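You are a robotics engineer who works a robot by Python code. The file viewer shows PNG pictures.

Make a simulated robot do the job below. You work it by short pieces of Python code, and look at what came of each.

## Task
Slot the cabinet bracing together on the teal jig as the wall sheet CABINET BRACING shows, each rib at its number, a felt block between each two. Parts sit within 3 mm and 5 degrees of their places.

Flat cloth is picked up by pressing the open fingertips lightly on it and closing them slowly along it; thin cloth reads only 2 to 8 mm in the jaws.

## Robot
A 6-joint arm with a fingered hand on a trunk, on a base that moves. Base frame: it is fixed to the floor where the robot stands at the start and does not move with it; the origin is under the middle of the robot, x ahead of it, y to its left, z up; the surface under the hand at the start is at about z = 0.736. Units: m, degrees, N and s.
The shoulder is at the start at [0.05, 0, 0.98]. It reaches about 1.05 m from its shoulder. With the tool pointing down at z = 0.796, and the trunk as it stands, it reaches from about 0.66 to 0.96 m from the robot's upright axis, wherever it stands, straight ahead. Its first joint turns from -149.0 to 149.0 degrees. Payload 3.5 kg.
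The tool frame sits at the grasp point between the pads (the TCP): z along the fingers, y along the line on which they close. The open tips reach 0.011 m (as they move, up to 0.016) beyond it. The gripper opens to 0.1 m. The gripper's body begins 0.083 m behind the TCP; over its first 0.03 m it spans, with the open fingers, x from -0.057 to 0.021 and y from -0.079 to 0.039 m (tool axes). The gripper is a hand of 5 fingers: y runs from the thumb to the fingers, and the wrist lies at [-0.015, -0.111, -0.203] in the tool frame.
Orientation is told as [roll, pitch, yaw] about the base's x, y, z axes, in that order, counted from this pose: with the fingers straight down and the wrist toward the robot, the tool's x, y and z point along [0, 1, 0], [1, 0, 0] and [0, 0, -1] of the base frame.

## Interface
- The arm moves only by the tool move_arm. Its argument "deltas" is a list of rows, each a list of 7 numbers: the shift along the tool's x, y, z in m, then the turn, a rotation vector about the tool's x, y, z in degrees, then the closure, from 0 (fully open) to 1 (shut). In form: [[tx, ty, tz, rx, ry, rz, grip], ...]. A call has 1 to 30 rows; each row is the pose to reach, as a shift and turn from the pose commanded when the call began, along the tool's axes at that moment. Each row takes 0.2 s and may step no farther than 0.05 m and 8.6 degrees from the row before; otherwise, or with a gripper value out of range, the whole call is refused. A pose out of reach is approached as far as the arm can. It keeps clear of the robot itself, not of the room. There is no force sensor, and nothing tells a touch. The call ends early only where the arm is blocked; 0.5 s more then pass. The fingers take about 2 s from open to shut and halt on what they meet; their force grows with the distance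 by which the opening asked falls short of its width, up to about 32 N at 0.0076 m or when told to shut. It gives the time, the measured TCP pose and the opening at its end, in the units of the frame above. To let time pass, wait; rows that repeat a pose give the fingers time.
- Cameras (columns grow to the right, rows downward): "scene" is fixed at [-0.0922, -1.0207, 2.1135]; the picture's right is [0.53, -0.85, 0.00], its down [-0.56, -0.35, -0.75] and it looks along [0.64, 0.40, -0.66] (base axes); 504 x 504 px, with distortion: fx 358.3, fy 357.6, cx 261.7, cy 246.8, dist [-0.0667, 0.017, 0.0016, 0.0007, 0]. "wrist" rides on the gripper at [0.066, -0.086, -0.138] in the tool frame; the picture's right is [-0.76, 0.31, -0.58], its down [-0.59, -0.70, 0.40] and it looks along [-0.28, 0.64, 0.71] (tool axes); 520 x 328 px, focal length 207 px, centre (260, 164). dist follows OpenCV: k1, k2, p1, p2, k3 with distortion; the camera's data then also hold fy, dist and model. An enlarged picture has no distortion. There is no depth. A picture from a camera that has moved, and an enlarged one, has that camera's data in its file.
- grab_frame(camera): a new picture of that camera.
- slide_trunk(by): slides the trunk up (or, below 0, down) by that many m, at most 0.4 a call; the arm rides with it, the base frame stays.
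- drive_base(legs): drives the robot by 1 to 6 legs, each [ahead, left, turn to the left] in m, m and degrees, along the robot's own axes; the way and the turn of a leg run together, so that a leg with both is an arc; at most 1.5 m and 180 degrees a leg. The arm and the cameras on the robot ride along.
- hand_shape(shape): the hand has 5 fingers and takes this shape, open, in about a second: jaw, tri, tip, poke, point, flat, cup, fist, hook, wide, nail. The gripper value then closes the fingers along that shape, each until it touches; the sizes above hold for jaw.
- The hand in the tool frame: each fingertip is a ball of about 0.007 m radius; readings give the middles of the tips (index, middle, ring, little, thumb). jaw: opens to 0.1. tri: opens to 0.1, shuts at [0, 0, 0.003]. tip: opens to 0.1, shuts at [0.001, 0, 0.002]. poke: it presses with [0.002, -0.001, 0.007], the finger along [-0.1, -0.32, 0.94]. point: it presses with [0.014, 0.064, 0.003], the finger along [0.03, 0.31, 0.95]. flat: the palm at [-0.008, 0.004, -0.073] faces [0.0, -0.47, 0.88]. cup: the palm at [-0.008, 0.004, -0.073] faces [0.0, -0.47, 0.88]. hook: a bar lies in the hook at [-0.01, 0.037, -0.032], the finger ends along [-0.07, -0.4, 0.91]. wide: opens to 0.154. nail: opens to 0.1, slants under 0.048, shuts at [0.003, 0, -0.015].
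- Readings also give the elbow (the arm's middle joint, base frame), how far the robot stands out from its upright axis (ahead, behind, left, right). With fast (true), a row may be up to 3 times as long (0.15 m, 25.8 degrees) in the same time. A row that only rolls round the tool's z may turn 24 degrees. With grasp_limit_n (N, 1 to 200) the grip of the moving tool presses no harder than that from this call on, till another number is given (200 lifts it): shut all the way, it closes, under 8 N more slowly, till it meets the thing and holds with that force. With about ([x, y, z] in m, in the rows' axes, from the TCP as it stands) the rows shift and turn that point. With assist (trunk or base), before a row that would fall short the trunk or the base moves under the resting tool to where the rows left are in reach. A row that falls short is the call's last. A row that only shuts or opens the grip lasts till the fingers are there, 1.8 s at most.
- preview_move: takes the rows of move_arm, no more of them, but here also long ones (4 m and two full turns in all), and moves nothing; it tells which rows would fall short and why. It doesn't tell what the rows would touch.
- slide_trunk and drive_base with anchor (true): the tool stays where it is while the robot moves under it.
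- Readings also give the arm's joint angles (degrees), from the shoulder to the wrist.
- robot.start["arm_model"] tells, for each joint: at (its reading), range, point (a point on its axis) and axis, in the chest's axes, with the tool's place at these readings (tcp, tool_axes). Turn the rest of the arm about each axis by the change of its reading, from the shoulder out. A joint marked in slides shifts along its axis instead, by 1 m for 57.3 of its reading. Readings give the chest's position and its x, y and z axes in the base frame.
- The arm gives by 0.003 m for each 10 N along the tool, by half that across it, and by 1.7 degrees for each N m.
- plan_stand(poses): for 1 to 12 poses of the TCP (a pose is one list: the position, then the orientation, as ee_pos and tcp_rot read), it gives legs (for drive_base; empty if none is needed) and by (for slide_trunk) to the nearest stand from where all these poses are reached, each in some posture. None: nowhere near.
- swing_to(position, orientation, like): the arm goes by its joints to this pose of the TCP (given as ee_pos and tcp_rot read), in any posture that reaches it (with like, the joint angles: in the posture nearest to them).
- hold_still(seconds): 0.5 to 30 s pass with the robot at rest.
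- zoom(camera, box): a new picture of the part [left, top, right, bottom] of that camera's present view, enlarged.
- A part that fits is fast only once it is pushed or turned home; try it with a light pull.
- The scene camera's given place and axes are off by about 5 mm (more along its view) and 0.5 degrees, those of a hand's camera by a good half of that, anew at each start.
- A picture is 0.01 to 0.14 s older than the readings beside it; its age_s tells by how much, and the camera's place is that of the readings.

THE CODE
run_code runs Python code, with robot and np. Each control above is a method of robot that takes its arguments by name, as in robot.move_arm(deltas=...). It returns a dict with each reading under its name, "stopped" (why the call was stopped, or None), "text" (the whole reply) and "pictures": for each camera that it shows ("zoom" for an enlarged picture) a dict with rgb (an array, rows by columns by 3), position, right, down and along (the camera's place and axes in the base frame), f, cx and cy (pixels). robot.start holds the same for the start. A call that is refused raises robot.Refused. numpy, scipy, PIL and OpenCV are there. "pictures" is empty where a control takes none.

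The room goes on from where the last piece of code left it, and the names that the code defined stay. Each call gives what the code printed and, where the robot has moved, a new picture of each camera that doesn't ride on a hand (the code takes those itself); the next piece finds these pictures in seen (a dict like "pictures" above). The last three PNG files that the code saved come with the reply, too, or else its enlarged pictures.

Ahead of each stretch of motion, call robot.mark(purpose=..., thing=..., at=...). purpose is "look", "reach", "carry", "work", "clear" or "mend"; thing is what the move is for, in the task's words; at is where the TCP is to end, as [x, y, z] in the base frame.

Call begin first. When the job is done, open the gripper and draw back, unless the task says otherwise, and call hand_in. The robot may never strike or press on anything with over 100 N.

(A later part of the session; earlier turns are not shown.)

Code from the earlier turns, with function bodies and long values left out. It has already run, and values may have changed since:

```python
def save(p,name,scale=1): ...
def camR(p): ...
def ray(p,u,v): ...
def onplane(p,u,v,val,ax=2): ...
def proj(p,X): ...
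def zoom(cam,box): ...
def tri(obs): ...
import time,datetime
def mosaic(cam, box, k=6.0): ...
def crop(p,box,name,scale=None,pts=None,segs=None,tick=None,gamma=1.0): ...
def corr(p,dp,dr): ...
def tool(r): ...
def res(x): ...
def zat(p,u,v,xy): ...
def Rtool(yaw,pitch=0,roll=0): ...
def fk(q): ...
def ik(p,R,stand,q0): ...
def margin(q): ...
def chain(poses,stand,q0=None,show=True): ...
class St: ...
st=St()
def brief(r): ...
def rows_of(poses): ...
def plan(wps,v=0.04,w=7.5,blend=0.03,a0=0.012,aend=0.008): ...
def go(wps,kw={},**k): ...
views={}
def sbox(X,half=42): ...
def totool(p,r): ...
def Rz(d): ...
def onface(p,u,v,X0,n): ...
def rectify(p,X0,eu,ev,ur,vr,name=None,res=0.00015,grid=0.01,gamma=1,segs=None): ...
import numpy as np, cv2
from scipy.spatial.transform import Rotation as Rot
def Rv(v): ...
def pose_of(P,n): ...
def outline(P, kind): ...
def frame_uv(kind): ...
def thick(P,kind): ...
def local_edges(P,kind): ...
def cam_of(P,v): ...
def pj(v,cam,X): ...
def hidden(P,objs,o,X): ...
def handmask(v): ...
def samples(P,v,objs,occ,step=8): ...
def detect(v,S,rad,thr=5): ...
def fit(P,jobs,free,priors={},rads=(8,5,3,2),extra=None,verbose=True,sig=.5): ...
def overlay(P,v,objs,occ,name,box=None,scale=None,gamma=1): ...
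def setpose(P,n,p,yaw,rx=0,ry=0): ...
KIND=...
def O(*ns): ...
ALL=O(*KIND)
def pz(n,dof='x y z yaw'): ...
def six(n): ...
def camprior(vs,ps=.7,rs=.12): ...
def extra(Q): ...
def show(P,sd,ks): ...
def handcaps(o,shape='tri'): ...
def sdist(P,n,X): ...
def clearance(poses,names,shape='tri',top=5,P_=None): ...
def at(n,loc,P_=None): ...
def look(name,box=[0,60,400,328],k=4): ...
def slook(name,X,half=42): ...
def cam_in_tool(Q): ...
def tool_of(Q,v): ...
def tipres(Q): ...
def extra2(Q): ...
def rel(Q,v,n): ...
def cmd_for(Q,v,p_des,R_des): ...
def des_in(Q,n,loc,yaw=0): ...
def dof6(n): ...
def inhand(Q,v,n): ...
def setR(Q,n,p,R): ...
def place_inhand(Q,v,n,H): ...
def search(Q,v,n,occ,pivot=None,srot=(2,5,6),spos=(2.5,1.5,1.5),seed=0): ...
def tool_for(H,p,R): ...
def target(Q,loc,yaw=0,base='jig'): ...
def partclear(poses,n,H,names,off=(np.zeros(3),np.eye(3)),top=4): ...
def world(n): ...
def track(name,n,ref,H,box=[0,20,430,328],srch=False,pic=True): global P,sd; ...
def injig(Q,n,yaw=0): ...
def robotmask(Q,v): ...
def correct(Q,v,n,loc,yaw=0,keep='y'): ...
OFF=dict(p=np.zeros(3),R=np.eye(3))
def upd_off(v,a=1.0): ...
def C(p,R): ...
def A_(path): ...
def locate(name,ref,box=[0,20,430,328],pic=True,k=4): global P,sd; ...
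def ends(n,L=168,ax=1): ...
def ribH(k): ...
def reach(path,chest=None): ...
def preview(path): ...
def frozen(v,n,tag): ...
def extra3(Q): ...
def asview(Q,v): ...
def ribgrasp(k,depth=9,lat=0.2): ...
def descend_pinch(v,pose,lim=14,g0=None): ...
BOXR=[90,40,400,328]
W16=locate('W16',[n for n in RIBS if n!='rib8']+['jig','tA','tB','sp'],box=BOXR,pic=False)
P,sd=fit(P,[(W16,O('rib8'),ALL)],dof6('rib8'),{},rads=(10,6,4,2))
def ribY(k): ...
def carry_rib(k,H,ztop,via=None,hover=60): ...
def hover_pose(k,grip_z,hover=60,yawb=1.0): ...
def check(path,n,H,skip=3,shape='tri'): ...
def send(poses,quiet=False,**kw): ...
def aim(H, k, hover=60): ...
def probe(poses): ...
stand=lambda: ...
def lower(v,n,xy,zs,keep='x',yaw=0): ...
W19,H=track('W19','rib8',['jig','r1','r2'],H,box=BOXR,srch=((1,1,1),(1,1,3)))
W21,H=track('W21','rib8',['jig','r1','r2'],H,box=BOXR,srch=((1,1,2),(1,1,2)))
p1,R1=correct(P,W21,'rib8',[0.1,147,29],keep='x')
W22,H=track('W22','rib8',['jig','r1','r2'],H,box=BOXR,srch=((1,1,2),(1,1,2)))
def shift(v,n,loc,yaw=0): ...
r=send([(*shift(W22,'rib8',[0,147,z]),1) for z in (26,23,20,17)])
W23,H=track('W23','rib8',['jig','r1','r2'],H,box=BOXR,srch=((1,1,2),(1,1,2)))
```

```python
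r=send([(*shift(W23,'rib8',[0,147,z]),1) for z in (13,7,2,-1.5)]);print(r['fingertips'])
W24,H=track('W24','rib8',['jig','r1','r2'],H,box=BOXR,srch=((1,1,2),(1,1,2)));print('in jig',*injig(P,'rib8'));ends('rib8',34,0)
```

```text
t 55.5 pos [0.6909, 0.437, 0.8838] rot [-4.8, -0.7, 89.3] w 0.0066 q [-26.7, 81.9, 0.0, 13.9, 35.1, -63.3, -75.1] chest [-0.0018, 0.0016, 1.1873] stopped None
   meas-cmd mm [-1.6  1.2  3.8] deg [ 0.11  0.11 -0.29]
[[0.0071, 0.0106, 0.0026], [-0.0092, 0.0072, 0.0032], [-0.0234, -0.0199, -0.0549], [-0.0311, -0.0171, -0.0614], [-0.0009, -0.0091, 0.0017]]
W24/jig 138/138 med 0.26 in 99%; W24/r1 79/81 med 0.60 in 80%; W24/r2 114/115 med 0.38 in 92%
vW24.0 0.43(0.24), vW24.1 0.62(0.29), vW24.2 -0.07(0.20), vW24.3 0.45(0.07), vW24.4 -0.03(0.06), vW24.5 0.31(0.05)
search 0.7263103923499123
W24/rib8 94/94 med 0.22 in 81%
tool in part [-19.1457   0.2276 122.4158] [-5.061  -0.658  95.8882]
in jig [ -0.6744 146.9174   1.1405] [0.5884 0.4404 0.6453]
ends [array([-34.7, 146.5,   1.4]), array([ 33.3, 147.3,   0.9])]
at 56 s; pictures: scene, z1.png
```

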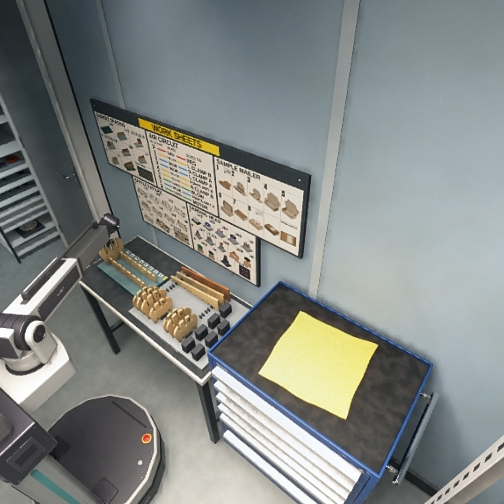

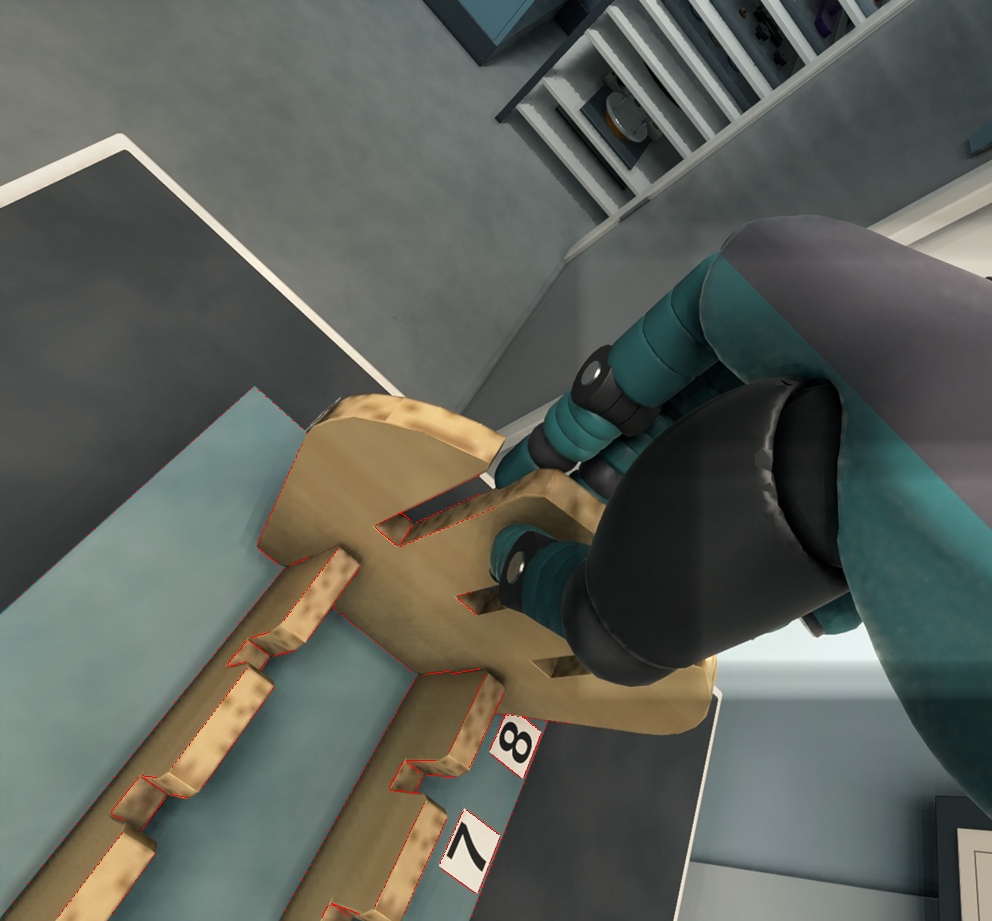

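```python
robot.mark(purpose='clear',thing='rib 8',at=(st.p+[-.09,0,.06]).round(4).tolist())
r=send([(st.p,st.R,.78)])
r=go([(st.p+[0,0,.06],None,None)],v=.03)
b0=np.array(r['robot x, y, heading']);e0=np.array(r['ee_pos'])
r=robot.drive_base(legs=[[-0.09,0,0]]);print(r['text']);st.r=r
def rebase(r0,r1):
    a=np.array(r0['robot x, y, heading']);b=np.array(r1['robot x, y, heading']);Rd=Rz(b[2]-a[2])
    st.p=Rd@(st.p-np.r_[a[:2],0])+np.r_[b[:2],0];st.R=Rd@st.R
    print('meas-cmd',((np.array(r1['ee_pos'])-st.p)*1000).round(1),np.degrees(Rot.from_matrix(tool(r1)[1]@st.R.T).as_rotvec()).round(2))
rebase(st.log[-1],r)
S25=slook('S25',at('jig',[0,100,40]),42);robotmask(P,S25)
overlay(P,S25,O('rib8','r1','r2','jig'),ALL,'z1.png')
```

```text
t 57.0 pos [0.691, 0.4364, 0.8806] rot [-4.8, -0.6, 89.3] w 0.0228 q [-26.7, 81.7, 0.0, 13.9, 35.0, -63.2, -75.2] chest [-0.0008, 0.0013, 1.1862] stopped None
   meas-cmd mm [-1.5  0.6  0.6] deg [ 0.01  0.11 -0.29]
t 58.3 pos [0.6927, 0.4363, 0.9426] rot [-4.8, -0.6, 89.3] w 0.0229 q [-26.7, 86.6, 0.0, 13.6, 33.7, -67.2, -72.2] chest [-0.0008, 0.0013, 1.1862] stopped None
   meas-cmd mm [0.2 0.5 2.6] deg [ 0.01  0.11 -0.29]
clock: 59.5
ee_pos: [0.6053, 0.4349, 0.9391]
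tcp_rot: [-4.8, -0.6, 89.2]
gripper_width: 0.0229
shape: tri
fingertips: [[0.0091, 0.018, 0.0045], [-0.0076, 0.018, 0.0029], [-0.0242, -0.0169, -0.0403], [-0.0335, -0.0163, -0.0493], [0.0002, -0.0187, 0.0025]]
joint angles: [-26.6, 86.5, 0.0, 13.7, 33.8, -67.2, -72.3]
elbow: [0.5133, 0.2744, 1.1519]
trunk travel left (down, up): [-0.682, 0.028]
robot x, y, heading: [-0.0915, -0.0007, -0.2]
stands out: [0.751, 0.314, 0.49, 0.31]
chest position: [-0.0898, 0.0018, 1.1874]
chest axes: [[1.0, -0.0026, -0.0007], [0.0026, 1.0, -0.0015], [0.0007, 0.0015, 1.0]]
meas-cmd [ 2.4  6.8 -0.9] [ 0.01  0.11 -0.19]
at 59 s; pictures: scene, z1.png
```

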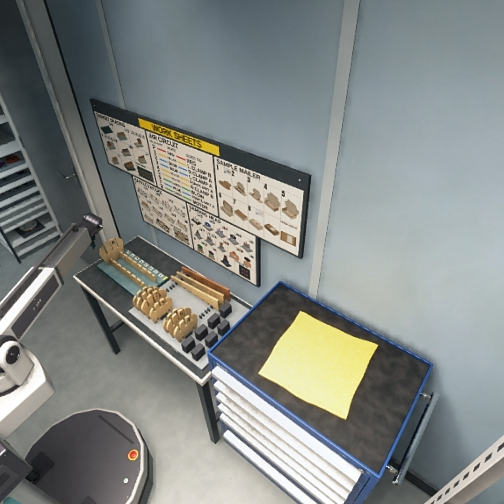

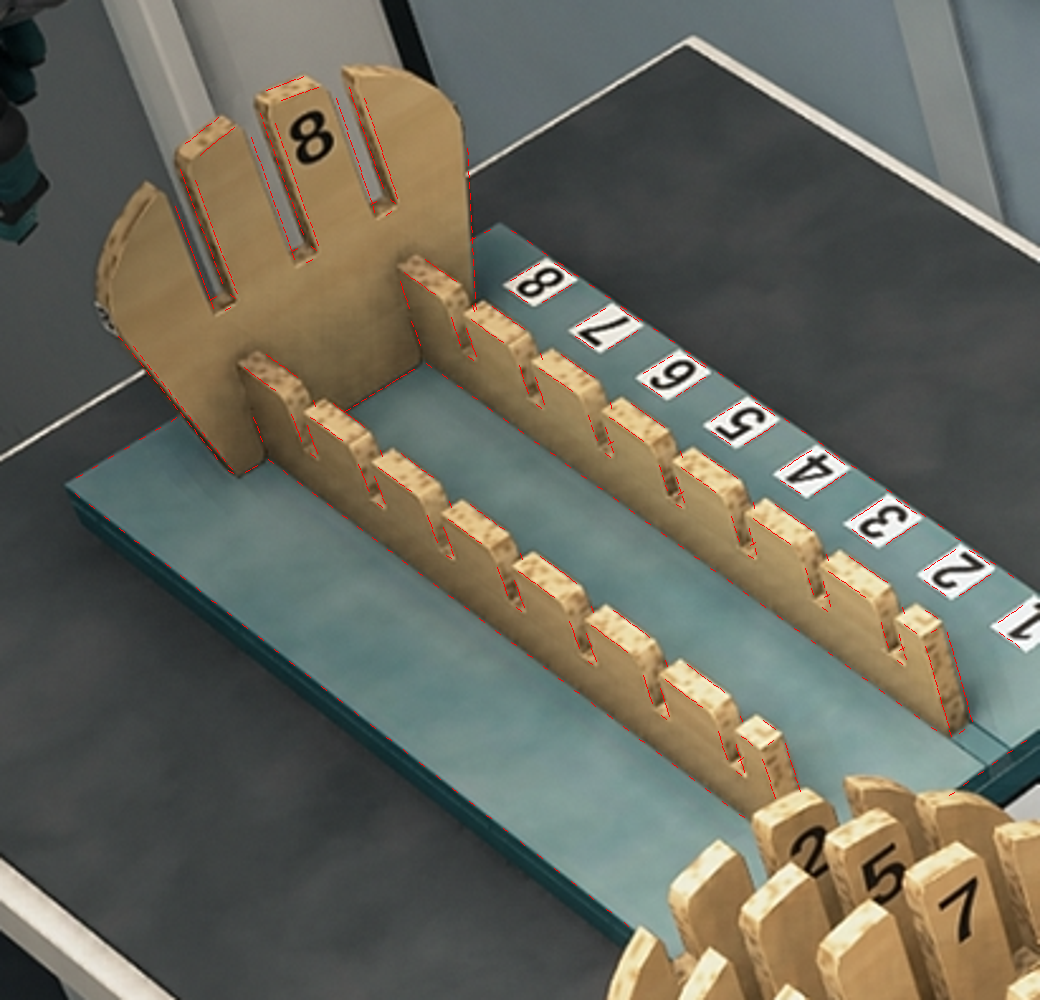

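```python
st.p=np.array(r['ee_pos'])-[.0003,.0003,0];st.R=Rz(-.1)@Rz(0.2)@st.R
Q,sd=fit(P,[(S25,O('jig'),ALL)],pz('jig','x y yaw'),{},rads=(3,2));show(Q,sd,pz('jig'));show(P,sd,pz('jig'))
Q,sd=fit(P,[(S25,O('rib8'),ALL)],pz('rib8','z yaw rx ry x'),{},rads=(4,3,2));print(injig(Q,'rib8'))
setR(P,'rib8',*target(P,[-.3,147,0.3]))
def to_rib(k,via_z=None):
    g,Rg=C(*ribgrasp(k))
    robot.mark(purpose='reach',thing='rib %d'%k,at=g.round(4).tolist())
    z=max(st.p[2],g[2]+.055) if via_z is None else via_z
    path=plan([(np.r_[g[0]+.004,g[1]+.035,z],Rg,.79),(g+[0,0,.03],Rg,.79)],blend=.03,v=.045)
    return path
upd_off(W16);OFF['p']=np.array([0,0.0005,0]);
path=to_rib(7);reach(path);clearance(A_(path),list(KIND));print(len(path))
r=send(path)
def intray(ex=None): return [n for n in KIND if n!='jig' and n[0]!='b' and pose_of(P,n)[0][1]<0.1 and n!=ex]
def onjig(ex=None): return [n for n in KIND if pose_of(P,n)[0][1]>0.1 and n!=ex]
Wn=[25]
def nxt(): Wn[0]+=1;return 'W%d'%Wn[0]
V=locate(nxt(),intray()+['jig'],box=BOXR);print(rel(P,V,'rib7'))
```

```text
S25/jig 112/112 med 0.12 in 100%
jig.x 691.02(0.18), jig.y 289.48(0.34), jig.z 760.03(0.00), jig.yaw -7.24(0.10)
jig.x 691.00(0.18), jig.y 289.00(0.34), jig.z 760.03(0.00), jig.yaw -7.27(0.10)
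S25/rib8 97/98 med 0.19 in 95%
(array([ -0.8096, 146.9002,   0.2334]), array([-0.3046,  0.132 ,  0.6366]))
boom 0.602..0.712 (0.480..0.811), wrist bend 68..89 (115)
clear mm: [('rib7', 'middle', 12.9), ('rib7', 'thumb', 14.6), ('rib7', 'index', 15.9), ('rib5', 'middle', 26.5), ('rib5', 'index', 29.5)]
14
t 63.3 pos [0.5439, -0.0244, 0.9139] rot [0.0, 0.5, 83.5] w 0.0219 q [12.8, 83.5, 0.0, 7.3, 36.3, -88.7, -98.9] chest [-0.0911, 0.0003, 1.1861] stopped None
   meas-cmd mm [-2.9  0.1 -0.3] deg [-0.15 -0.01 -0.22]
W26/tA 31/31 med 0.18 in 100%; W26/tB 22/22 med 0.43 in 100%; W26/sp 45/45 med 0.35 in 100%; W26/rib2 28/28 med 0.20 in 96%; W26/rib3 148/155 med 0.35 in 88%; W26/rib5 68/74 med 0.19 in 97%; W26/rib7 96/108 med 0.33 in 89%; W26/jig 41/41 med 0.04 in 100%
vW26.0 0.18(0.20), vW26.1 0.28(0.12), vW26.2 0.36(0.14), vW26.3 -0.02(0.03), vW26.4 -0.08(0.03), vW26.5 0.02(0.03)
(array([-21.3924,   0.6602, 156.1489]), array([ 0.0867,  0.3622, 89.7621]))
at 63 s; pictures: scene, z1.png
```

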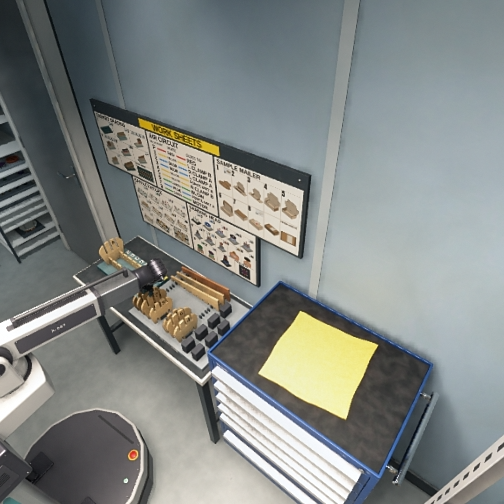

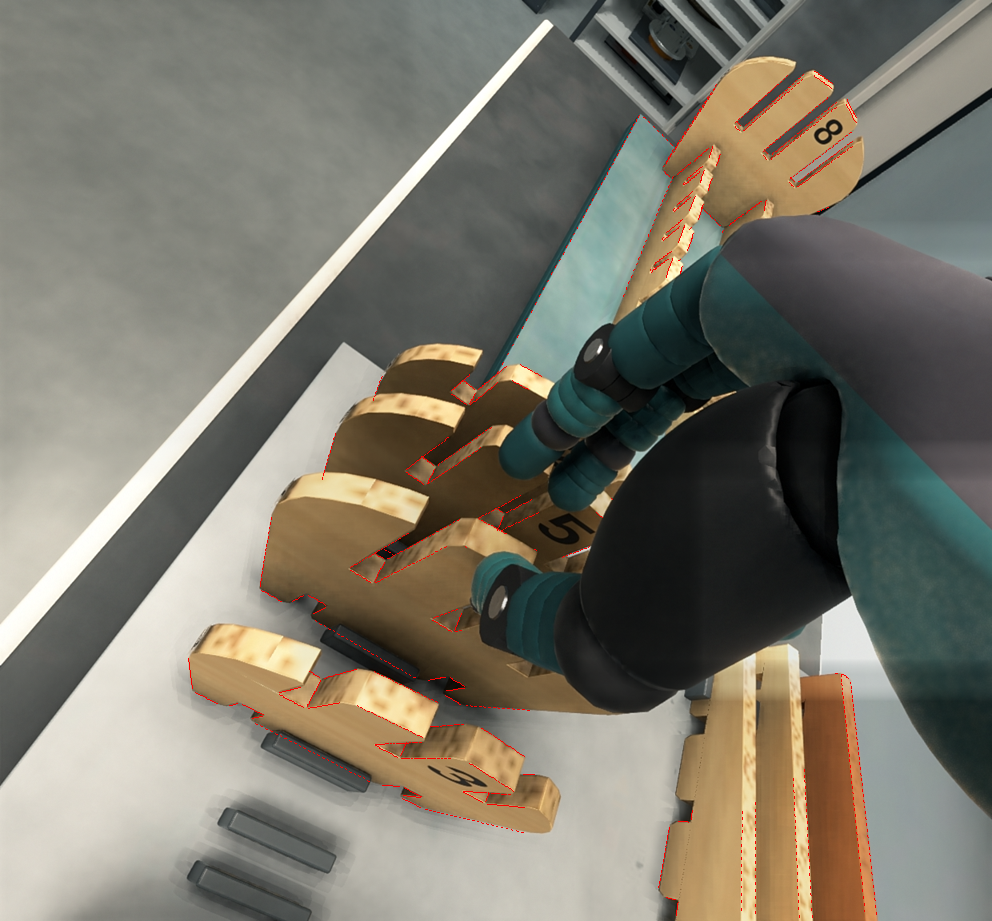

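```python
def ribgrasp(k,depth=9,lat=0.2): return des_in(P,'rib%d'%k,[-16.5,lat,ribH(k)-2-depth],90)
def pinch_rib(k,V):
    global P,sd
    n='rib%d'%k
    pg,Rg=descend_pinch(V,ribgrasp(k))
    V=locate(nxt(),intray(n)+onjig(),box=BOXR,pic=False)
    P,sd=fit(P,[(V,O(n),ALL)],dof6(n),{n+'.z':(P[n+'.z'],.3)},rads=(10,6,4,2));t,e=rel(P,V,n);print('tool in part',t,e)
    assert abs(t[0]+16.5)<2.2 and abs(t[1])<2.5 and .003<st.r['gripper_width']<.011
    upd_off(V)
    return V,inhand(P,V,n)
def rib_hover(k,H,hover=59):
    # expect the rib to sag about 1.3 degrees in its plane and 1.3 degrees of lean once it hangs
    Hh=(H[0],H[1]);p,R=des_in(P,'jig',[-16.5,ribY(k),hover+H[0][2]*1000],90)
    R=R@Rot.from_euler('z',0).as_matrix();Rw=Rz(1.8)@R;Rj=pose_of(P,'jig')[1]
    Rw=Rot.from_rotvec(Rj@np.radians([1.0,-1.4,0])).as_matrix()@Rw
    return C(p,Rw)
def carry_rib(k,H,wps):
    n='rib%d'%k;ph,Rh=rib_hover(k,H)
    robot.mark(purpose='carry',thing='rib %d'%k,at=(ph-[0,0,.059]).round(4).tolist())
    path=plan([(w,None,None) for w in wps]+[(ph+[-.003,-.03,.03],Rh,None),(ph,Rh,None)],v=.045,a0=.007,aend=.005,blend=.03)
    check(path,n,H);return path
V,H=pinch_rib(7,V);pg=st.p.copy()
path=carry_rib(7,H,[pg+[0,0,.06],pg+[.05,0.0,.14],np.array([.645,.12,pg[2]+.125])]);preview(path)
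```

```text
t 64.6 pos [0.5466, -0.0254, 0.8841] rot [0.0, -0.3, 83.6] w 0.0219 q [13.0, 80.6, 0.0, 7.7, 37.0, -86.6, -101.0] chest [-0.0911, 0.0003, 1.1861] stopped None
   meas-cmd mm [-5.1  0.1  0.5] deg [ 0.29  0.03 -0.36]
t 66.7 pos [0.5466, -0.0254, 0.8839] rot [0.0, -0.3, 83.6] w 0.0091 q [13.0, 80.6, 0.0, 7.7, 37.0, -86.6, -101.0] chest [-0.0911, 0.0003, 1.1861] stopped None
   meas-cmd mm [-5.1  0.1  0.3] deg [ 0.29  0.03 -0.36]
[[0.0073, 0.0109, 0.0029], [-0.0101, 0.0101, 0.0028], [-0.0233, -0.0197, -0.0519], [-0.0313, -0.018, -0.0608], [-0.0001, -0.0075, 0.0018]]
W27/tA 37/37 med 0.31 in 95%; W27/tB 46/46 med 0.45 in 100%; W27/sp 42/42 med 0.46 in 100%; W27/rib2 30/31 med 0.14 in 100%; W27/rib3 166/180 med 0.33 in 90%; W27/rib5 35/45 med 0.12 in 94%; W27/jig 43/43 med 0.11 in 100%; W27/r1 5/6 med 0.14 in 80%; W27/r2 55/59 med 0.37 in 89%; W27/rib8 171/172 med 0.21 in 90%
vW27.0 0.90(0.19), vW27.1 0.11(0.09), vW27.2 0.41(0.13), vW27.3 -0.06(0.02), vW27.4 -0.03(0.03), vW27.5 0.08(0.02)
W27/rib7 88/95 med 0.25 in 88%
tool in part [-19.45    -1.6052 125.8197] [-0.5603 -0.9764 91.7881]
Traceback (most recent call last):
  File "code55", line 23, in <module>
    V,H=pinch_rib(7,V);pg=st.p.copy()
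        ~~~~~~~~~^^^^^
  File "code55", line 9, in pinch_rib
    assert abs(t[0]+16.5)<2.2 and abs(t[1])<2.5 and .003<st.r['gripper_width']<.011
           ^^^^^^^^^^^^^^^^^^^^^^^^^^^^^^^^^^^^^^^^^^^^^^^^^^^^^^^^^^^^^^^^^^^^^^^^
AssertionError
at 67 s; pictures: scene, 497_zoom.png, 498_zoom.png, 499_zoom.png
```

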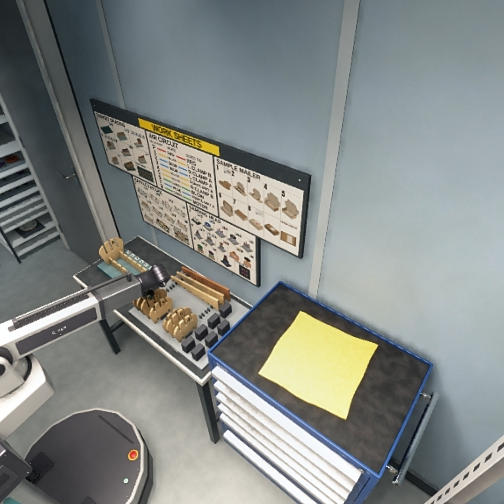

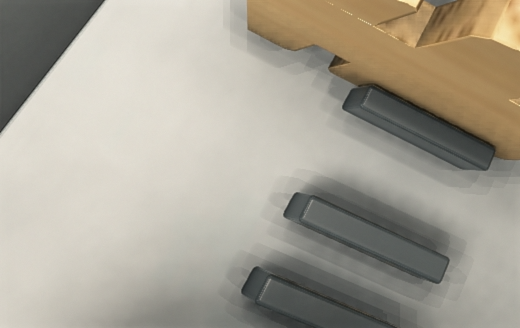

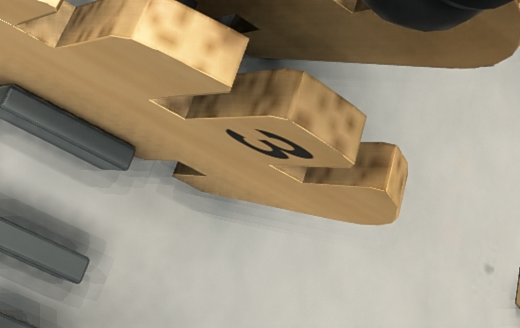

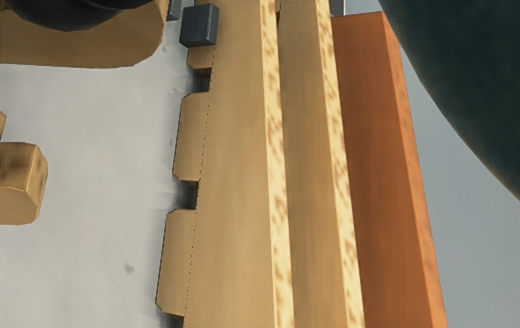

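```python
V=views['W27'];H=inhand(P,V,'rib7');upd_off(V);pg=st.p.copy()
def qof(p,R,r):
    c=r['chest position'];return ik(p,R,(round(c[0],3)*0+(-.0905 if c[0]<-.05 else -.0005),.001,-.15 if c[0]<-.05 else 0,1.187 if c[2]>1.1 else .9795),r['joint angles'])
prev=None
for nm in ['W1','W2','W3','W4','W6','W7','W8','W9','W10','W11','W12','W13','W14','W15','W16','W18','W19','W21','W22','W23','W24','W26','W27']:
    v=views[nm];qc=qof(*v['cmd'],v['r']);qa=qof(*tool(v['r']),v['r']);ix=[0,1,3,4,5,6]
    print(nm.ljust(4),'dq',(qc-prev)[ix].round(2) if prev is not None else '','err',(qa-qc)[ix].round(2));prev=qc
```

```text
W1   dq  err [ 0.18 -0.04 -0.05  0.16  0.44 -0.27]
W2   dq [ 30.   -11.51  -1.62  18.85  14.72 -30.31] err [ 0.09  0.01  0.03  0.13  0.28 -0.01]
W3   dq [-0.11 -3.6  -0.23 -0.07  3.29 -0.23] err [ 0.13  0.    0.06 -0.06  0.12  0.06]
W4   dq [-2.28  9.23  0.75 -1.75 -9.13  2.98] err [ 0.01 -0.2   0.08 -0.14  0.32  0.17]
W6   dq [-35.61  -8.82   5.5  -22.78   4.97  35.54] err [ 0.25  0.27  0.09  0.61 -0.51 -0.29]
W7   dq [-0.38 -0.76  0.33 -2.03 -0.56  3.16] err [ 0.22  0.02  0.02  0.31  0.24 -0.35]
W8   dq [ 0.22 -0.77 -0.19  0.88  1.47  1.02] err [ 0.    0.16  0.04 -0.2   0.03  0.11]
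W9   dq [ 0.13 -0.33 -0.09  0.55  0.77  0.47] err [ 0.16  0.16 -0.04  0.02  0.11 -0.18]
W10  dq [ 37.82   4.01  -3.93  25.17  -0.06 -42.99] err [ 0.15 -0.15  0.13  0.05  0.02 -0.08]
W11  dq [-0.03 -2.78 -0.25  0.    3.12 -0.09] err [ 0.3  -0.19  0.21  0.22 -0.28 -0.3 ]
W12  dq [-41.52   0.62   1.32 -27.1   -8.36  46.79] err [ 0.1  -0.06 -0.01  0.13  0.2  -0.22]
W13  dq [-0.54 -0.47  0.21 -1.8  -1.04  3.73] err [ 0.11 -0.03 -0.09  0.47  0.21 -0.19]
W14  dq [ 0.29 -1.22 -0.11  0.34  1.6   0.6 ] err [ 0.3  -0.09 -0.01  0.52  0.48 -0.5 ]
W15  dq [  55.07   -9.34   -2.19   60.69  -30.54 -154.13] err [ 0.25 -0.01  0.08  0.11 -0.35 -0.17]
W16  dq [-0.03 -3.14  0.35 -0.72  2.88 -1.45] err [ 0.03  0.03  0.07  0.11 -0.31  0.02]
W18  dq [-50.73   7.    10.06  -1.12  24.52  43.93] err [-0.05  0.23  0.01 -0.22 -0.22  0.29]
W19  dq [-0.06 -3.69  0.15  0.72  3.44 -2.59] err [ 0.01  0.34  0.05  0.08 -0.22  0.49]
W21  dq [ 0.03  0.49 -0.1   0.28 -1.41 -3.9 ] err [ 0.09 -0.13  0.07  0.37  0.   -0.39]
W22  dq [-0.14  0.2  -0.19 -0.37  0.41 -1.15] err [ 0.    0.07  0.   -0.07  0.02  0.36]
W23  dq [ 0.04 -0.92  0.13  0.25  0.73 -0.61] err [-0.06  0.12  0.   -0.1   0.01  0.45]
W24  dq [ 0.04 -1.57  0.19  0.45  1.27 -1.03] err [-0.12  0.27 -0.1  -0.05 -0.04  0.56]
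W26  dq [ 39.54   1.85  -6.58   1.46 -25.47 -23.79] err [ 0.02 -0.04 -0.2  -0.13  0.19  0.13]
W27  dq [ 0.11 -2.82  0.54  0.4   2.07 -2.02] err [ 0.21 -0.11 -0.29  0.29  0.07  0.07]
at 67 s; pictures: none, as the robot has not moved
```

```python
def rib_hover(k,H,hover=59):
    t=-H[1].T@H[0]*1000
    p,R=des_in(P,'jig',[t[0],ribY(k),hover+t[2]],90);Rj=pose_of(P,'jig')[1]
    return C(p,Rot.from_rotvec(Rj@np.radians([1.0,-1.4,0])).as_matrix()@Rz(1.8)@R)
path=carry_rib(7,H,[pg+[0,0,.06],pg+[.05,0.0,.14],np.array([.645,.12,pg[2]+.125])])
r=send(path);print(r['fingertips'])
def trib(k,H,srch=((1,1,2),(1,1,2)),pic=True):
    n='rib%d'%k;V,H=track(nxt(),n,onjig(n),H,box=BOXR,srch=srch,pic=pic);pos,e=injig(P,n);print('in jig',(pos-[0,ribY(k),0]).round(2),e.round(2));return V,H
V,H=trib(7,H,((3,3,3),(1.5,1.5,2)))
```

```text
19 rows
boom 0.614..0.785 (0.480..0.811), wrist bend 71..95 (115)
part clear mm: [('r2', 8.9), ('r1', 9.9), ('rib5', 11.8), ('rib2', 27.4)]
clear mm: [('rib8', 'middle', 41.7), ('rib8', 'index', 44.6), ('rib8', 'thumb', 52.9), ('rib8', 'middle1', 70.1), ('rib8', 'index1', 73.0)]
Traceback (most recent call last):
  File "code57", line 7, in <module>
    r=send(path);print(r['fingertips'])
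  File "code42", line 7, in send
    if not tx.startswith('every row is in reach'): raise RuntimeError('not sent: '+tx)
                                                   ^^^^^^^^^^^^^^^^^^^^^^^^^^^^^^^^^^^
RuntimeError: not sent: would fall short: row 6, 7, 8 (row 6: the arm would meet the robot's body; short by 0.026 m and 0.0 degrees; another posture of the arm reaches the last pose; with assist the robot looks for a place from which the rows are in reach)
fingertips at the last pose, as now bent (base frame): [[0.683, 0.406, 0.942], [0.701, 0.404, 0.943], [0.709, 0.372, 0.997], [0.717, 0.373, 1.007], [0.689, 0.387, 0.943]]
at 67 s; pictures: scene
```

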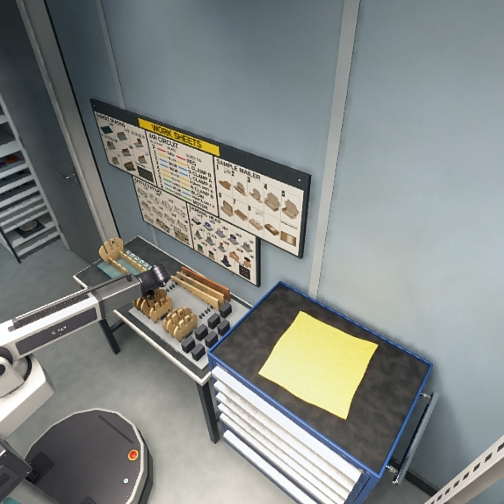

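```python
def world_fk(q,sd_=None):
    x,y,h,z=stand() if sd_ is None else sd_;p,R=fk(q);return Rz(h)@p+[x,y,z],Rz(h)@R
def lastok(p,R):
    tx=robot.preview_move(deltas=[[float(x) for x in rows_of([(p,R,1)])[0]]])['text'].split('\n')[0]
    return '.' if tx.startswith('every') else ('o' if 'another posture of the arm reaches' in tx else ('#' if 'no clear' in tx else '?'))
q7s=list(range(-170,-30,10));print('     ',q7s)
t=time.time()
for q6 in (-75,-80,-85,-90,-95,-100,-105,-110,-114):
    print(q6,''.join(lastok(*world_fk([13,88,0,10,37,q6,q7])).rjust(6) for q7 in q7s))
print(time.time()-t)
```

```text
[-170, -160, -150, -140, -130, -120, -110, -100, -90, -80, -70, -60, -50, -40]
-75      .     .     .     .     .     .     .     .     .     .     .     .     .     .
-80      .     .     .     .     .     .     .     .     .     .     .     .     .     .
-85      .     .     .     .     .     .     .     .     .     .     .     .     .     .
-90      .     .     .     .     .     .     .     .     .     #     #     o     o     o
-95      .     .     .     .     .     .     .     .     #     #     #     ?     o     o
-100      .     .     .     .     .     .     .     .     #     #     #     #     o     o
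-105      .     .     .     .     .     .     .     #     #     #     #     #     o     o
-110      .     .     .     .     .     .     .     #     #     #     #     #     #     o
-114      .     .     .     .     .     .     #     #     #     #     #     #     #     o
16.33270812034607
at 67 s; pictures: scene
```

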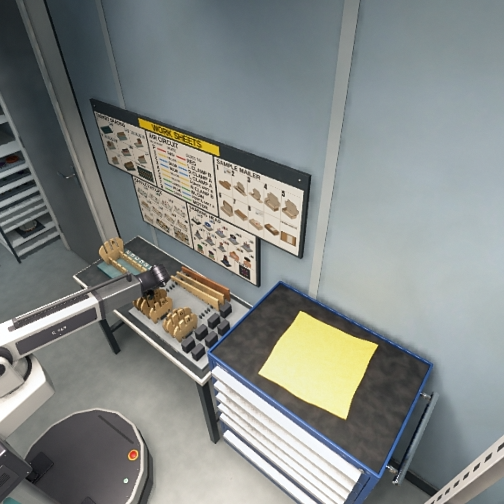

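```python
def low_path(k,pg,lift=.092,xo=.682):
    y=pg[1]
    return [pg+[0,0,.045],np.array([xo+.108*(y-.0)*.6,y-.012,pg[2]+lift]),np.array([xo+.003,.11,pg[2]+lift])]
path=carry_rib(7,H,low_path(7,pg))
r=send(path);print(r['fingertips'])
def trib(k,H,srch=((1,1,2),(1,1,2)),pic=True):
    n='rib%d'%k;V,H=track(nxt(),n,onjig(n),H,box=BOXR,srch=srch,pic=pic);pos,e=injig(P,n);print('in jig',(pos-[0,ribY(k),0]).round(2),e.round(2));return V,H
V,H=trib(7,H,((3,3,3),(1.5,1.5,2)))
```

```text
19 rows
boom 0.615..0.785 (0.480..0.811), wrist bend 71..92 (115)
part clear mm: [('r2', 8.9), ('r1', 9.9), ('rib5', 10.9), ('rib2', 19.4)]
clear mm: [('rib8', 'middle', 41.7), ('rib8', 'index', 44.6), ('rib8', 'thumb', 52.9), ('rib5', 'index', 57.3), ('rib5', 'middle', 59.8)]
t 71.5 pos [0.6907, 0.3963, 0.9455] rot [-1.3, -0.4, 84.6] w 0.0074 q [-21.2, 87.2, 0.0, 17.5, 34.6, -70.9, -70.9] chest [-0.092, 0.0013, 1.187] stopped None
   meas-cmd mm [-0.7  1.3  1.7] deg [-0.18  0.21 -0.4 ]
[[0.0081, 0.011, 0.0029], [-0.0083, 0.0086, 0.0033], [-0.0225, -0.0187, -0.0551], [-0.0324, -0.0171, -0.0633], [0.0008, -0.0091, 0.0026]]
W28/jig 156/156 med 0.10 in 100%; W28/r1 84/85 med 0.48 in 83%; W28/r2 113/114 med 0.46 in 87%; W28/rib8 20/20 med 0.29 in 95%
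vW28.0 0.72(0.32), vW28.1 0.75(0.43), vW28.2 0.52(0.30), vW28.3 0.15(0.08), vW28.4 -0.05(0.06), vW28.5 0.19(0.04)
search 0.9143119764022675
W28/rib7 108/110 med 0.21 in 88%
tool in part [-19.0521  -0.3802 124.8922] [-0.5502 -1.3106 94.2622]
in jig [ 6.28 -0.63 60.52] [-0.58 -0.69 -2.49]
at 72 s; pictures: scene, z1.png
```

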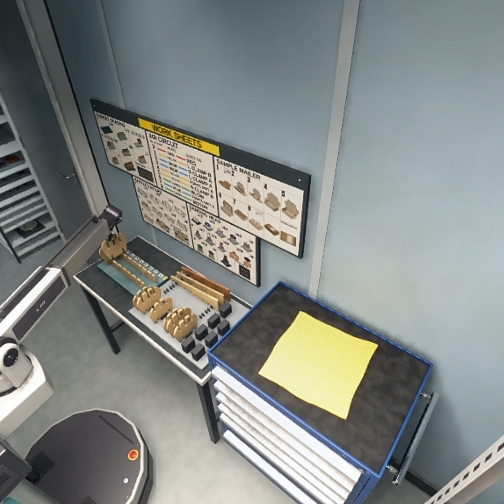

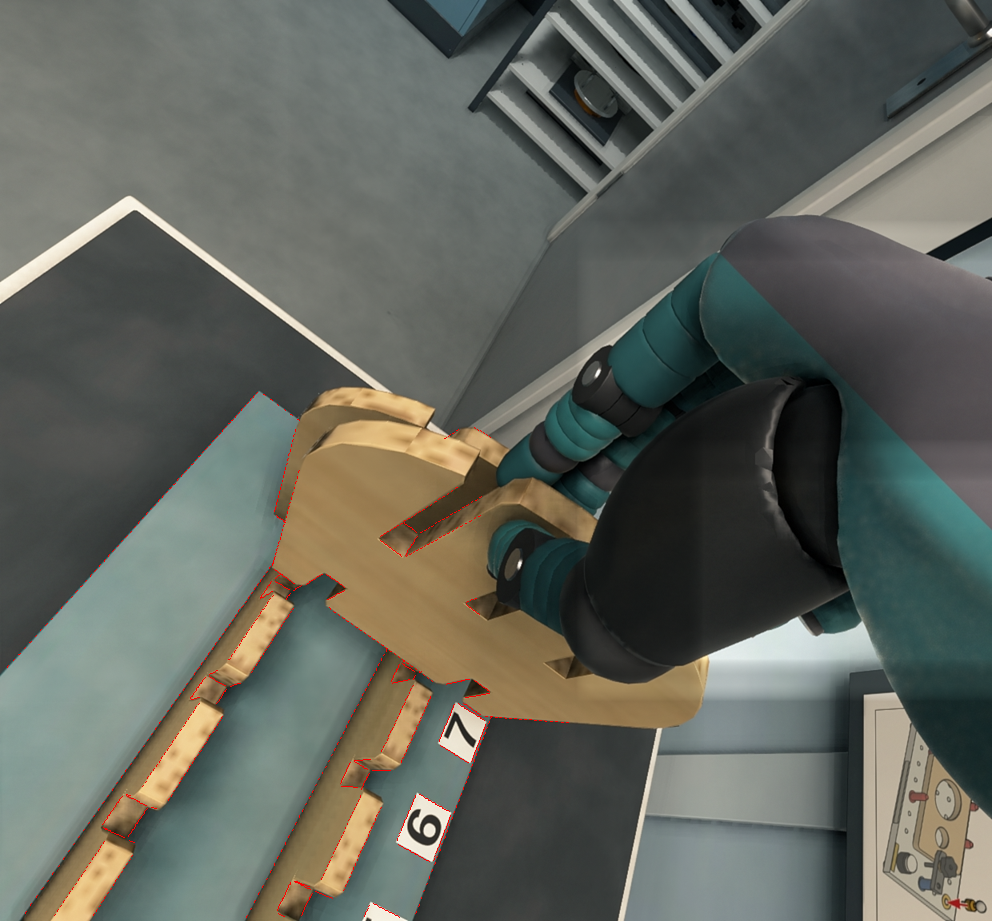

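```python
def approach(k,V,zs=(56,53,47,39,33,30.5),x0=-0.3):
    n='rib%d'%k;return lower(V,n,(x0,ribY(k)),zs,keep='x')
r=approach(7,V);V,H=trib(7,H)
```

```text
t 73.1 pos [0.6835, 0.3948, 0.9151] rot [-1.1, -0.8, 87.0] w 0.0074 q [-21.0, 84.9, 0.0, 17.6, 36.1, -70.8, -74.5] chest [-0.092, 0.0013, 1.187] stopped None
   meas-cmd mm [-2.7 -0.6  1.1] deg [ 0.13 -0.3  -0.49]
W29/jig 149/149 med 0.13 in 100%; W29/r1 80/82 med 0.50 in 89%; W29/r2 103/103 med 0.47 in 87%; W29/rib8 17/20 med 1.10 in 47%
vW29.0 0.59(0.30), vW29.1 -0.23(0.36), vW29.2 -0.02(0.26), vW29.3 0.22(0.07), vW29.4 -0.02(0.06), vW29.5 0.26(0.04)
search 0.8518341435287642
W29/rib7 102/105 med 0.17 in 90%
tool in part [-19.0169  -0.2667 124.6762] [-0.6661 -1.1712 94.223 ]
in jig [-0.58 -0.98 31.08] [-0.04 -0.24  0.1 ]
at 73 s; pictures: scene, z1.png
```

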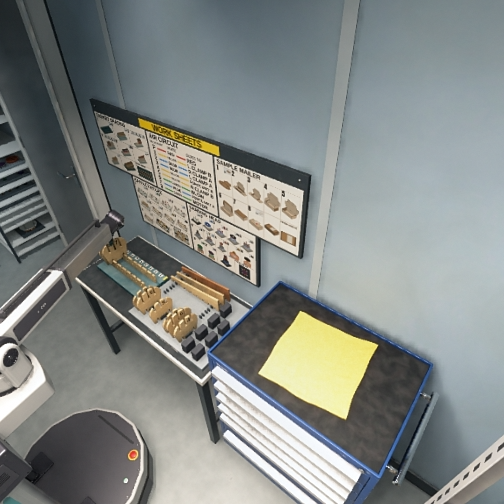

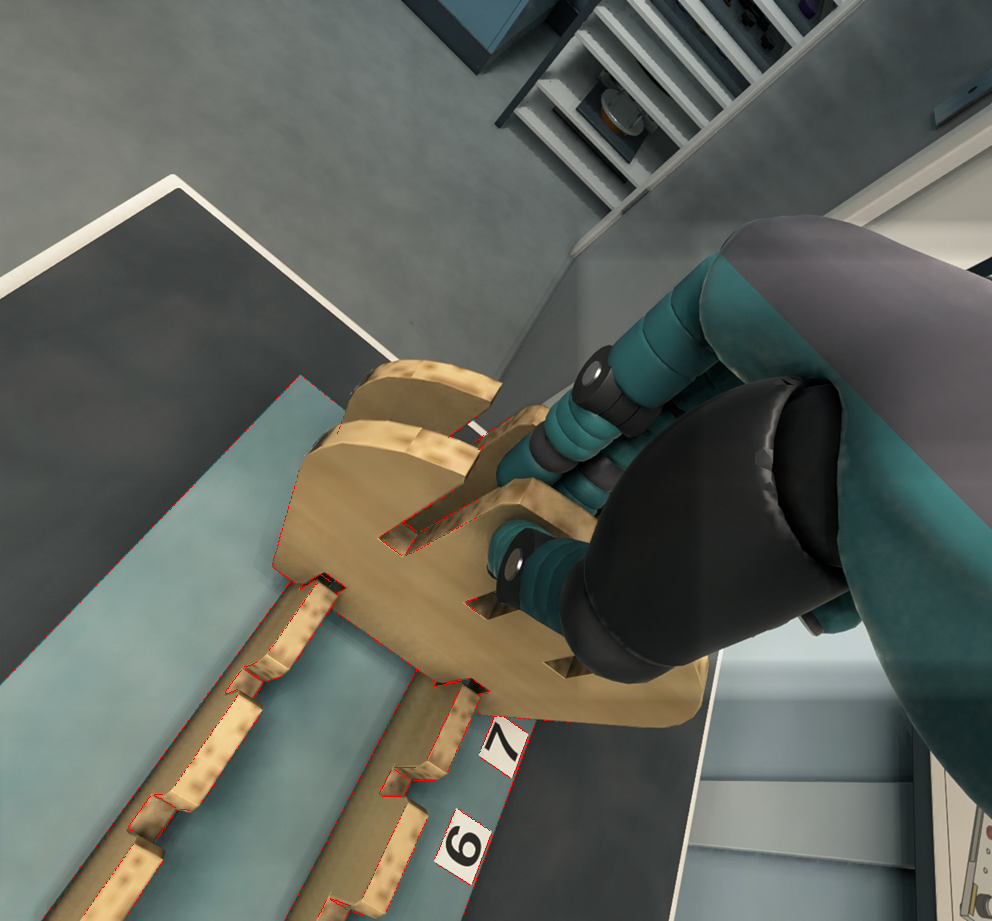

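```python
def seat(k,V,H,x0=-0.4):
    n='rib%d'%k
    robot.mark(purpose='work',thing='rib %d'%k,at=(st.p-[0,0,.031]).round(4).tolist())
    r=send([(*shift(V,n,[x0,ribY(k),z]),1) for z in (28,24.5,21.5,18.5)])
    V,H=trib(k,H,pic=False);pos,e=injig(P,n)
    if pos[2]>22.3:
        overlay(P,V,O(n,*onjig(n)),ALL,'z1.png');print('NOT MESHED');return V,H,False
    r=send([(*shift(V,n,[x0,ribY(k),z]),1) for z in (14,8,2.5,-1.2)])
    V,H=trib(k,H);return V,H,injig(P,n)[0][2]<2.0
V,H,ok=seat(7,V,H);print(ok)
```

```text
t 74.3 pos [0.6853, 0.3961, 0.904] rot [-1.1, -0.8, 87.0] w 0.0074 q [-21.1, 84.1, 0.0, 17.7, 36.3, -70.1, -74.9] chest [-0.092, 0.0013, 1.187] stopped None
   meas-cmd mm [-1.2 -0.2  2.6] deg [ 0.13 -0.3  -0.49]
W30/jig 147/147 med 0.15 in 100%; W30/r1 76/79 med 0.47 in 91%; W30/r2 104/105 med 0.42 in 88%; W30/rib8 18/21 med 0.30 in 78%
vW30.0 0.01(0.26), vW30.1 0.17(0.31), vW30.2 -0.23(0.22), vW30.3 0.20(0.07), vW30.4 -0.09(0.06), vW30.5 0.21(0.04)
search 0.8040279483597821
W30/rib7 92/96 med 0.15 in 91%
tool in part [-19.0761  -0.3117 124.7531] [-0.9934 -1.5151 94.174 ]
in jig [-0.69 -0.37 18.75] [-0.39  0.09  0.12]
t 75.3 pos [0.6851, 0.395, 0.8845] rot [-1.1, -0.9, 87.1] w 0.0074 q [-21.0, 82.8, 0.0, 17.8, 36.6, -69.0, -75.8] chest [-0.0924, 0.001, 1.1872] stopped None
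   meas-cmd mm [-1.8 -1.7  3.1] deg [ 0.23 -0.31 -0.39]
W31/jig 144/144 med 0.17 in 100%; W31/r1 72/73 med 0.62 in 79%; W31/r2 106/108 med 0.45 in 82%; W31/rib8 30/34 med 0.31 in 77%
vW31.0 0.98(0.24), vW31.1 -0.24(0.28), vW31.2 0.57(0.21), vW31.3 0.23(0.07), vW31.4 0.01(0.06), vW31.5 0.24(0.03)
search 0.7154189549454484
W31/rib7 84/87 med 0.19 in 90%
tool in part [-19.3241  -0.6757 124.8183] [-1.3286 -1.5881 94.1052]
in jig [-0.87 -0.34  0.89] [-0.42  0.39  0.24]
True
at 75 s; pictures: scene, z1.png
```

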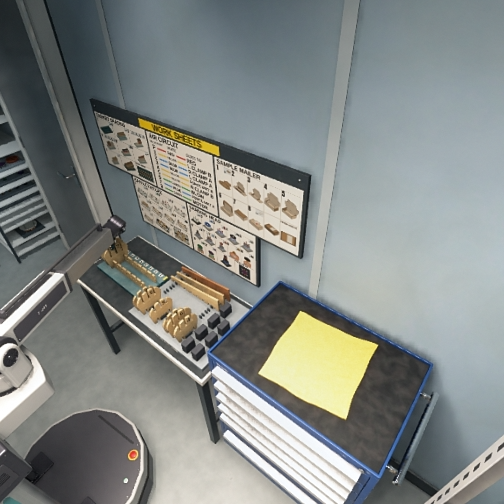

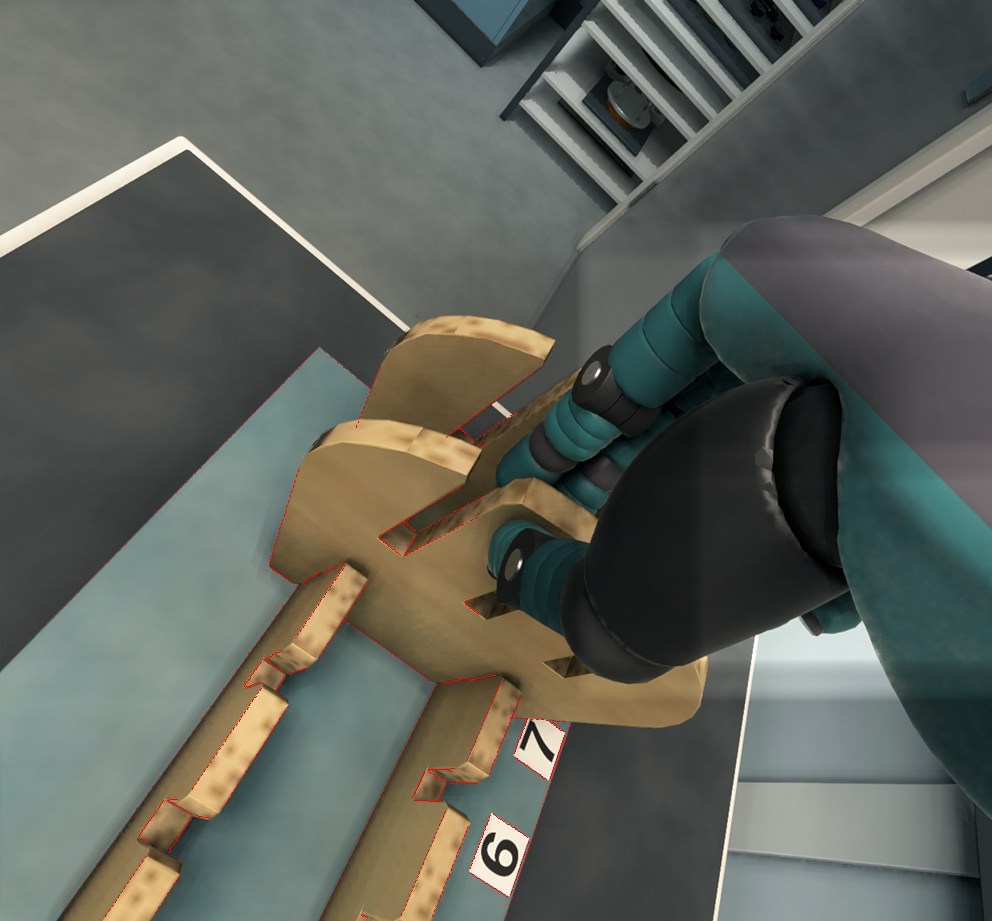

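```python
OFFS=[]
def release_to_rib(k,knext,gopen=.82):
    global V
    n='rib%d'%k
    robot.mark(purpose='clear',thing='rib %d'%k,at=(st.p+[0,0,.04]).round(4).tolist())
    pa=tool_of(P,V)[0];setR(P,n,*target(P,[-.6,ribY(k),0.3]))
    OFF['p']=np.array([.0022,.0006,-.0005]);OFF['R']=np.eye(3)
    g,Rg=C(*ribgrasp(knext))
    ztop=max([pose_of(P,m)[0][2]+ribH(int(m[3]))/1000 for m in intray() if m[:3]=='rib' and pose_of(P,m)[0][1]>g[1]-.03])
    z=max(ztop+.035,st.p[2]+.04)
    p0,R0=st.p.copy(),st.R;gs=st.g;st.g=gopen
    path=plan([(p0+[0,0,.045],None,gopen),(np.r_[g[0]+.004,g[1]+.04,z],Rg,.79),(g+[0,0,.03],Rg,.79)],blend=.022,v=.045);st.g=gs
    clearance([(pa,R0,gopen)],world(n),top=2);reach(path);clearance(A_(path[1:]),list(KIND))
    send([(p0,R0,gopen)],quiet=True)
    robot.mark(purpose='reach',thing='rib %d'%knext,at=g.round(4).tolist())
    send(path)
    V=locate(nxt(),intray()+onjig(),box=BOXR);print(rel(P,V,'rib%d'%knext))
release_to_rib(7,6)
```

```text
clear mm: [('rib8', 'middle', 0.3), ('rib8', 'index', 9.1)]
boom 0.632..0.794 (0.480..0.811), wrist bend 70..97 (115)
clear mm: [('rib6', 'middle', 12.8), ('rib7', 'middle', 13.2), ('rib6', 'thumb', 13.8), ('rib6', 'index', 15.9), ('rib7', 'index', 15.9)]
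t 81.1 pos [0.5245, -0.1904, 0.9078] rot [0.1, -0.1, 83.4] w 0.0201 q [27.8, 83.2, 0.0, 9.7, 34.5, -97.2, -111.2] chest [-0.0931, -0.0005, 1.1868] stopped None
   meas-cmd mm [-6.7  1.2  0.1] deg [ 0.11  0.09 -0.35]
W32/tA 22/28 med 0.37 in 100%; W32/tB 28/30 med 0.43 in 100%; W32/sp 19/19 med 0.44 in 100%; W32/rib1 50/54 med 0.25 in 96%; W32/rib2 27/27 med 0.12 in 89%; W32/rib3 56/62 med 0.20 in 95%; W32/rib4 163/175 med 0.34 in 87%; W32/rib5 109/111 med 0.18 in 98%; W32/rib6 87/101 med 0.26 in 92%; W32/jig 47/47 med 0.07 in 100%; W32/r1 22/24 med 0.22 in 100%; W32/r2 43/45 med 0.29 in 93%; W32/rib7 132/138 med 0.34 in 86%; W32/rib8 71/71 med 0.48 in 80%
vW32.0 0.64(0.15), vW32.1 -0.04(0.08), vW32.2 0.14(0.09), vW32.3 -0.09(0.01), vW32.4 0.03(0.02), vW32.5 -0.01(0.02)
(array([-21.6129,   1.8219, 149.3243]), array([ 0.05  , -0.297 , 89.5985]))
at 81 s; pictures: scene, z1.png
```

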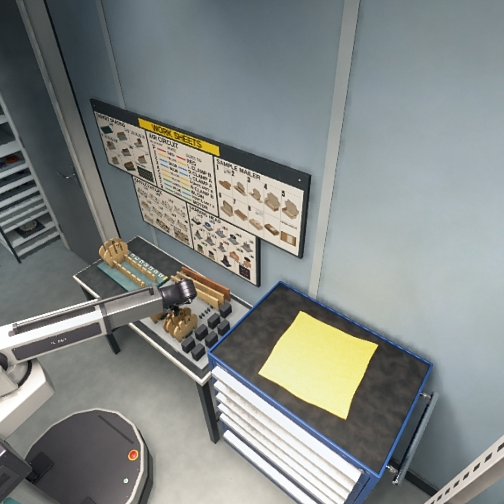

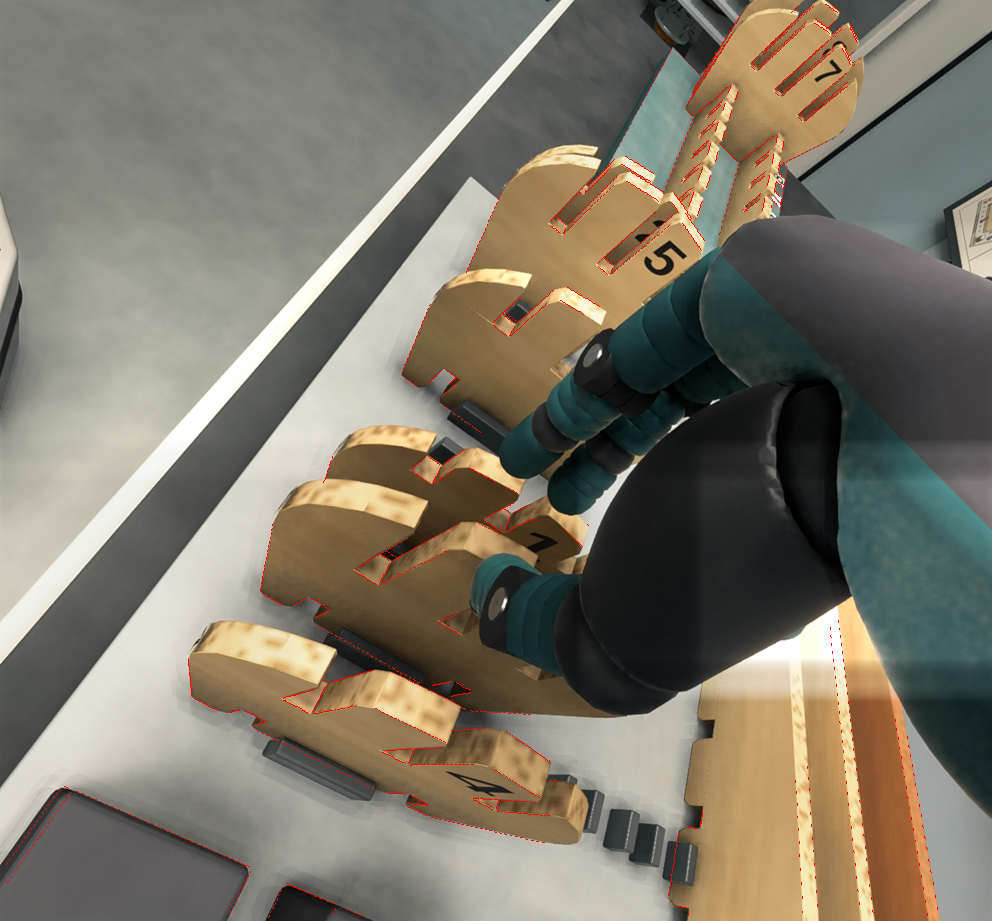

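```python
import re,ast
def tips_at(d):
    tx=robot.preview_move(deltas=[[*d,0,0,0,float(st.g)]])['text'];return np.array(ast.literal_eval(re.search(r'\(base frame\): (\[\[.*\]\])',tx).group(1)))
def resync(apply=True):
    T=np.array(st.r['fingertips']);t0=tips_at([0,0,0]);D=np.array([[1.5,0,0],[0,1.5,0],[0,0,-1.0]])
    B=np.array([(tips_at([float(x) for x in d])-t0).mean(0) for d in D]);R=Rot.align_vectors(B,D)[0].as_matrix()
    p=(t0-T@R.T).mean(0)
    print('resync: dp',((p-st.p)*1000).round(1),'drot',np.degrees(Rot.from_matrix(R@st.R.T).as_rotvec()).round(2),'len',np.linalg.norm(B,axis=1).round(3))
    if apply: st.p,st.R=p,R
resync(False)
```

```text
resync: dp [-4.8  0.3  1.4] drot [ 0.06  0.07 -0.34] len [1.5 1.5 1. ]
at 81 s; pictures: scene
```

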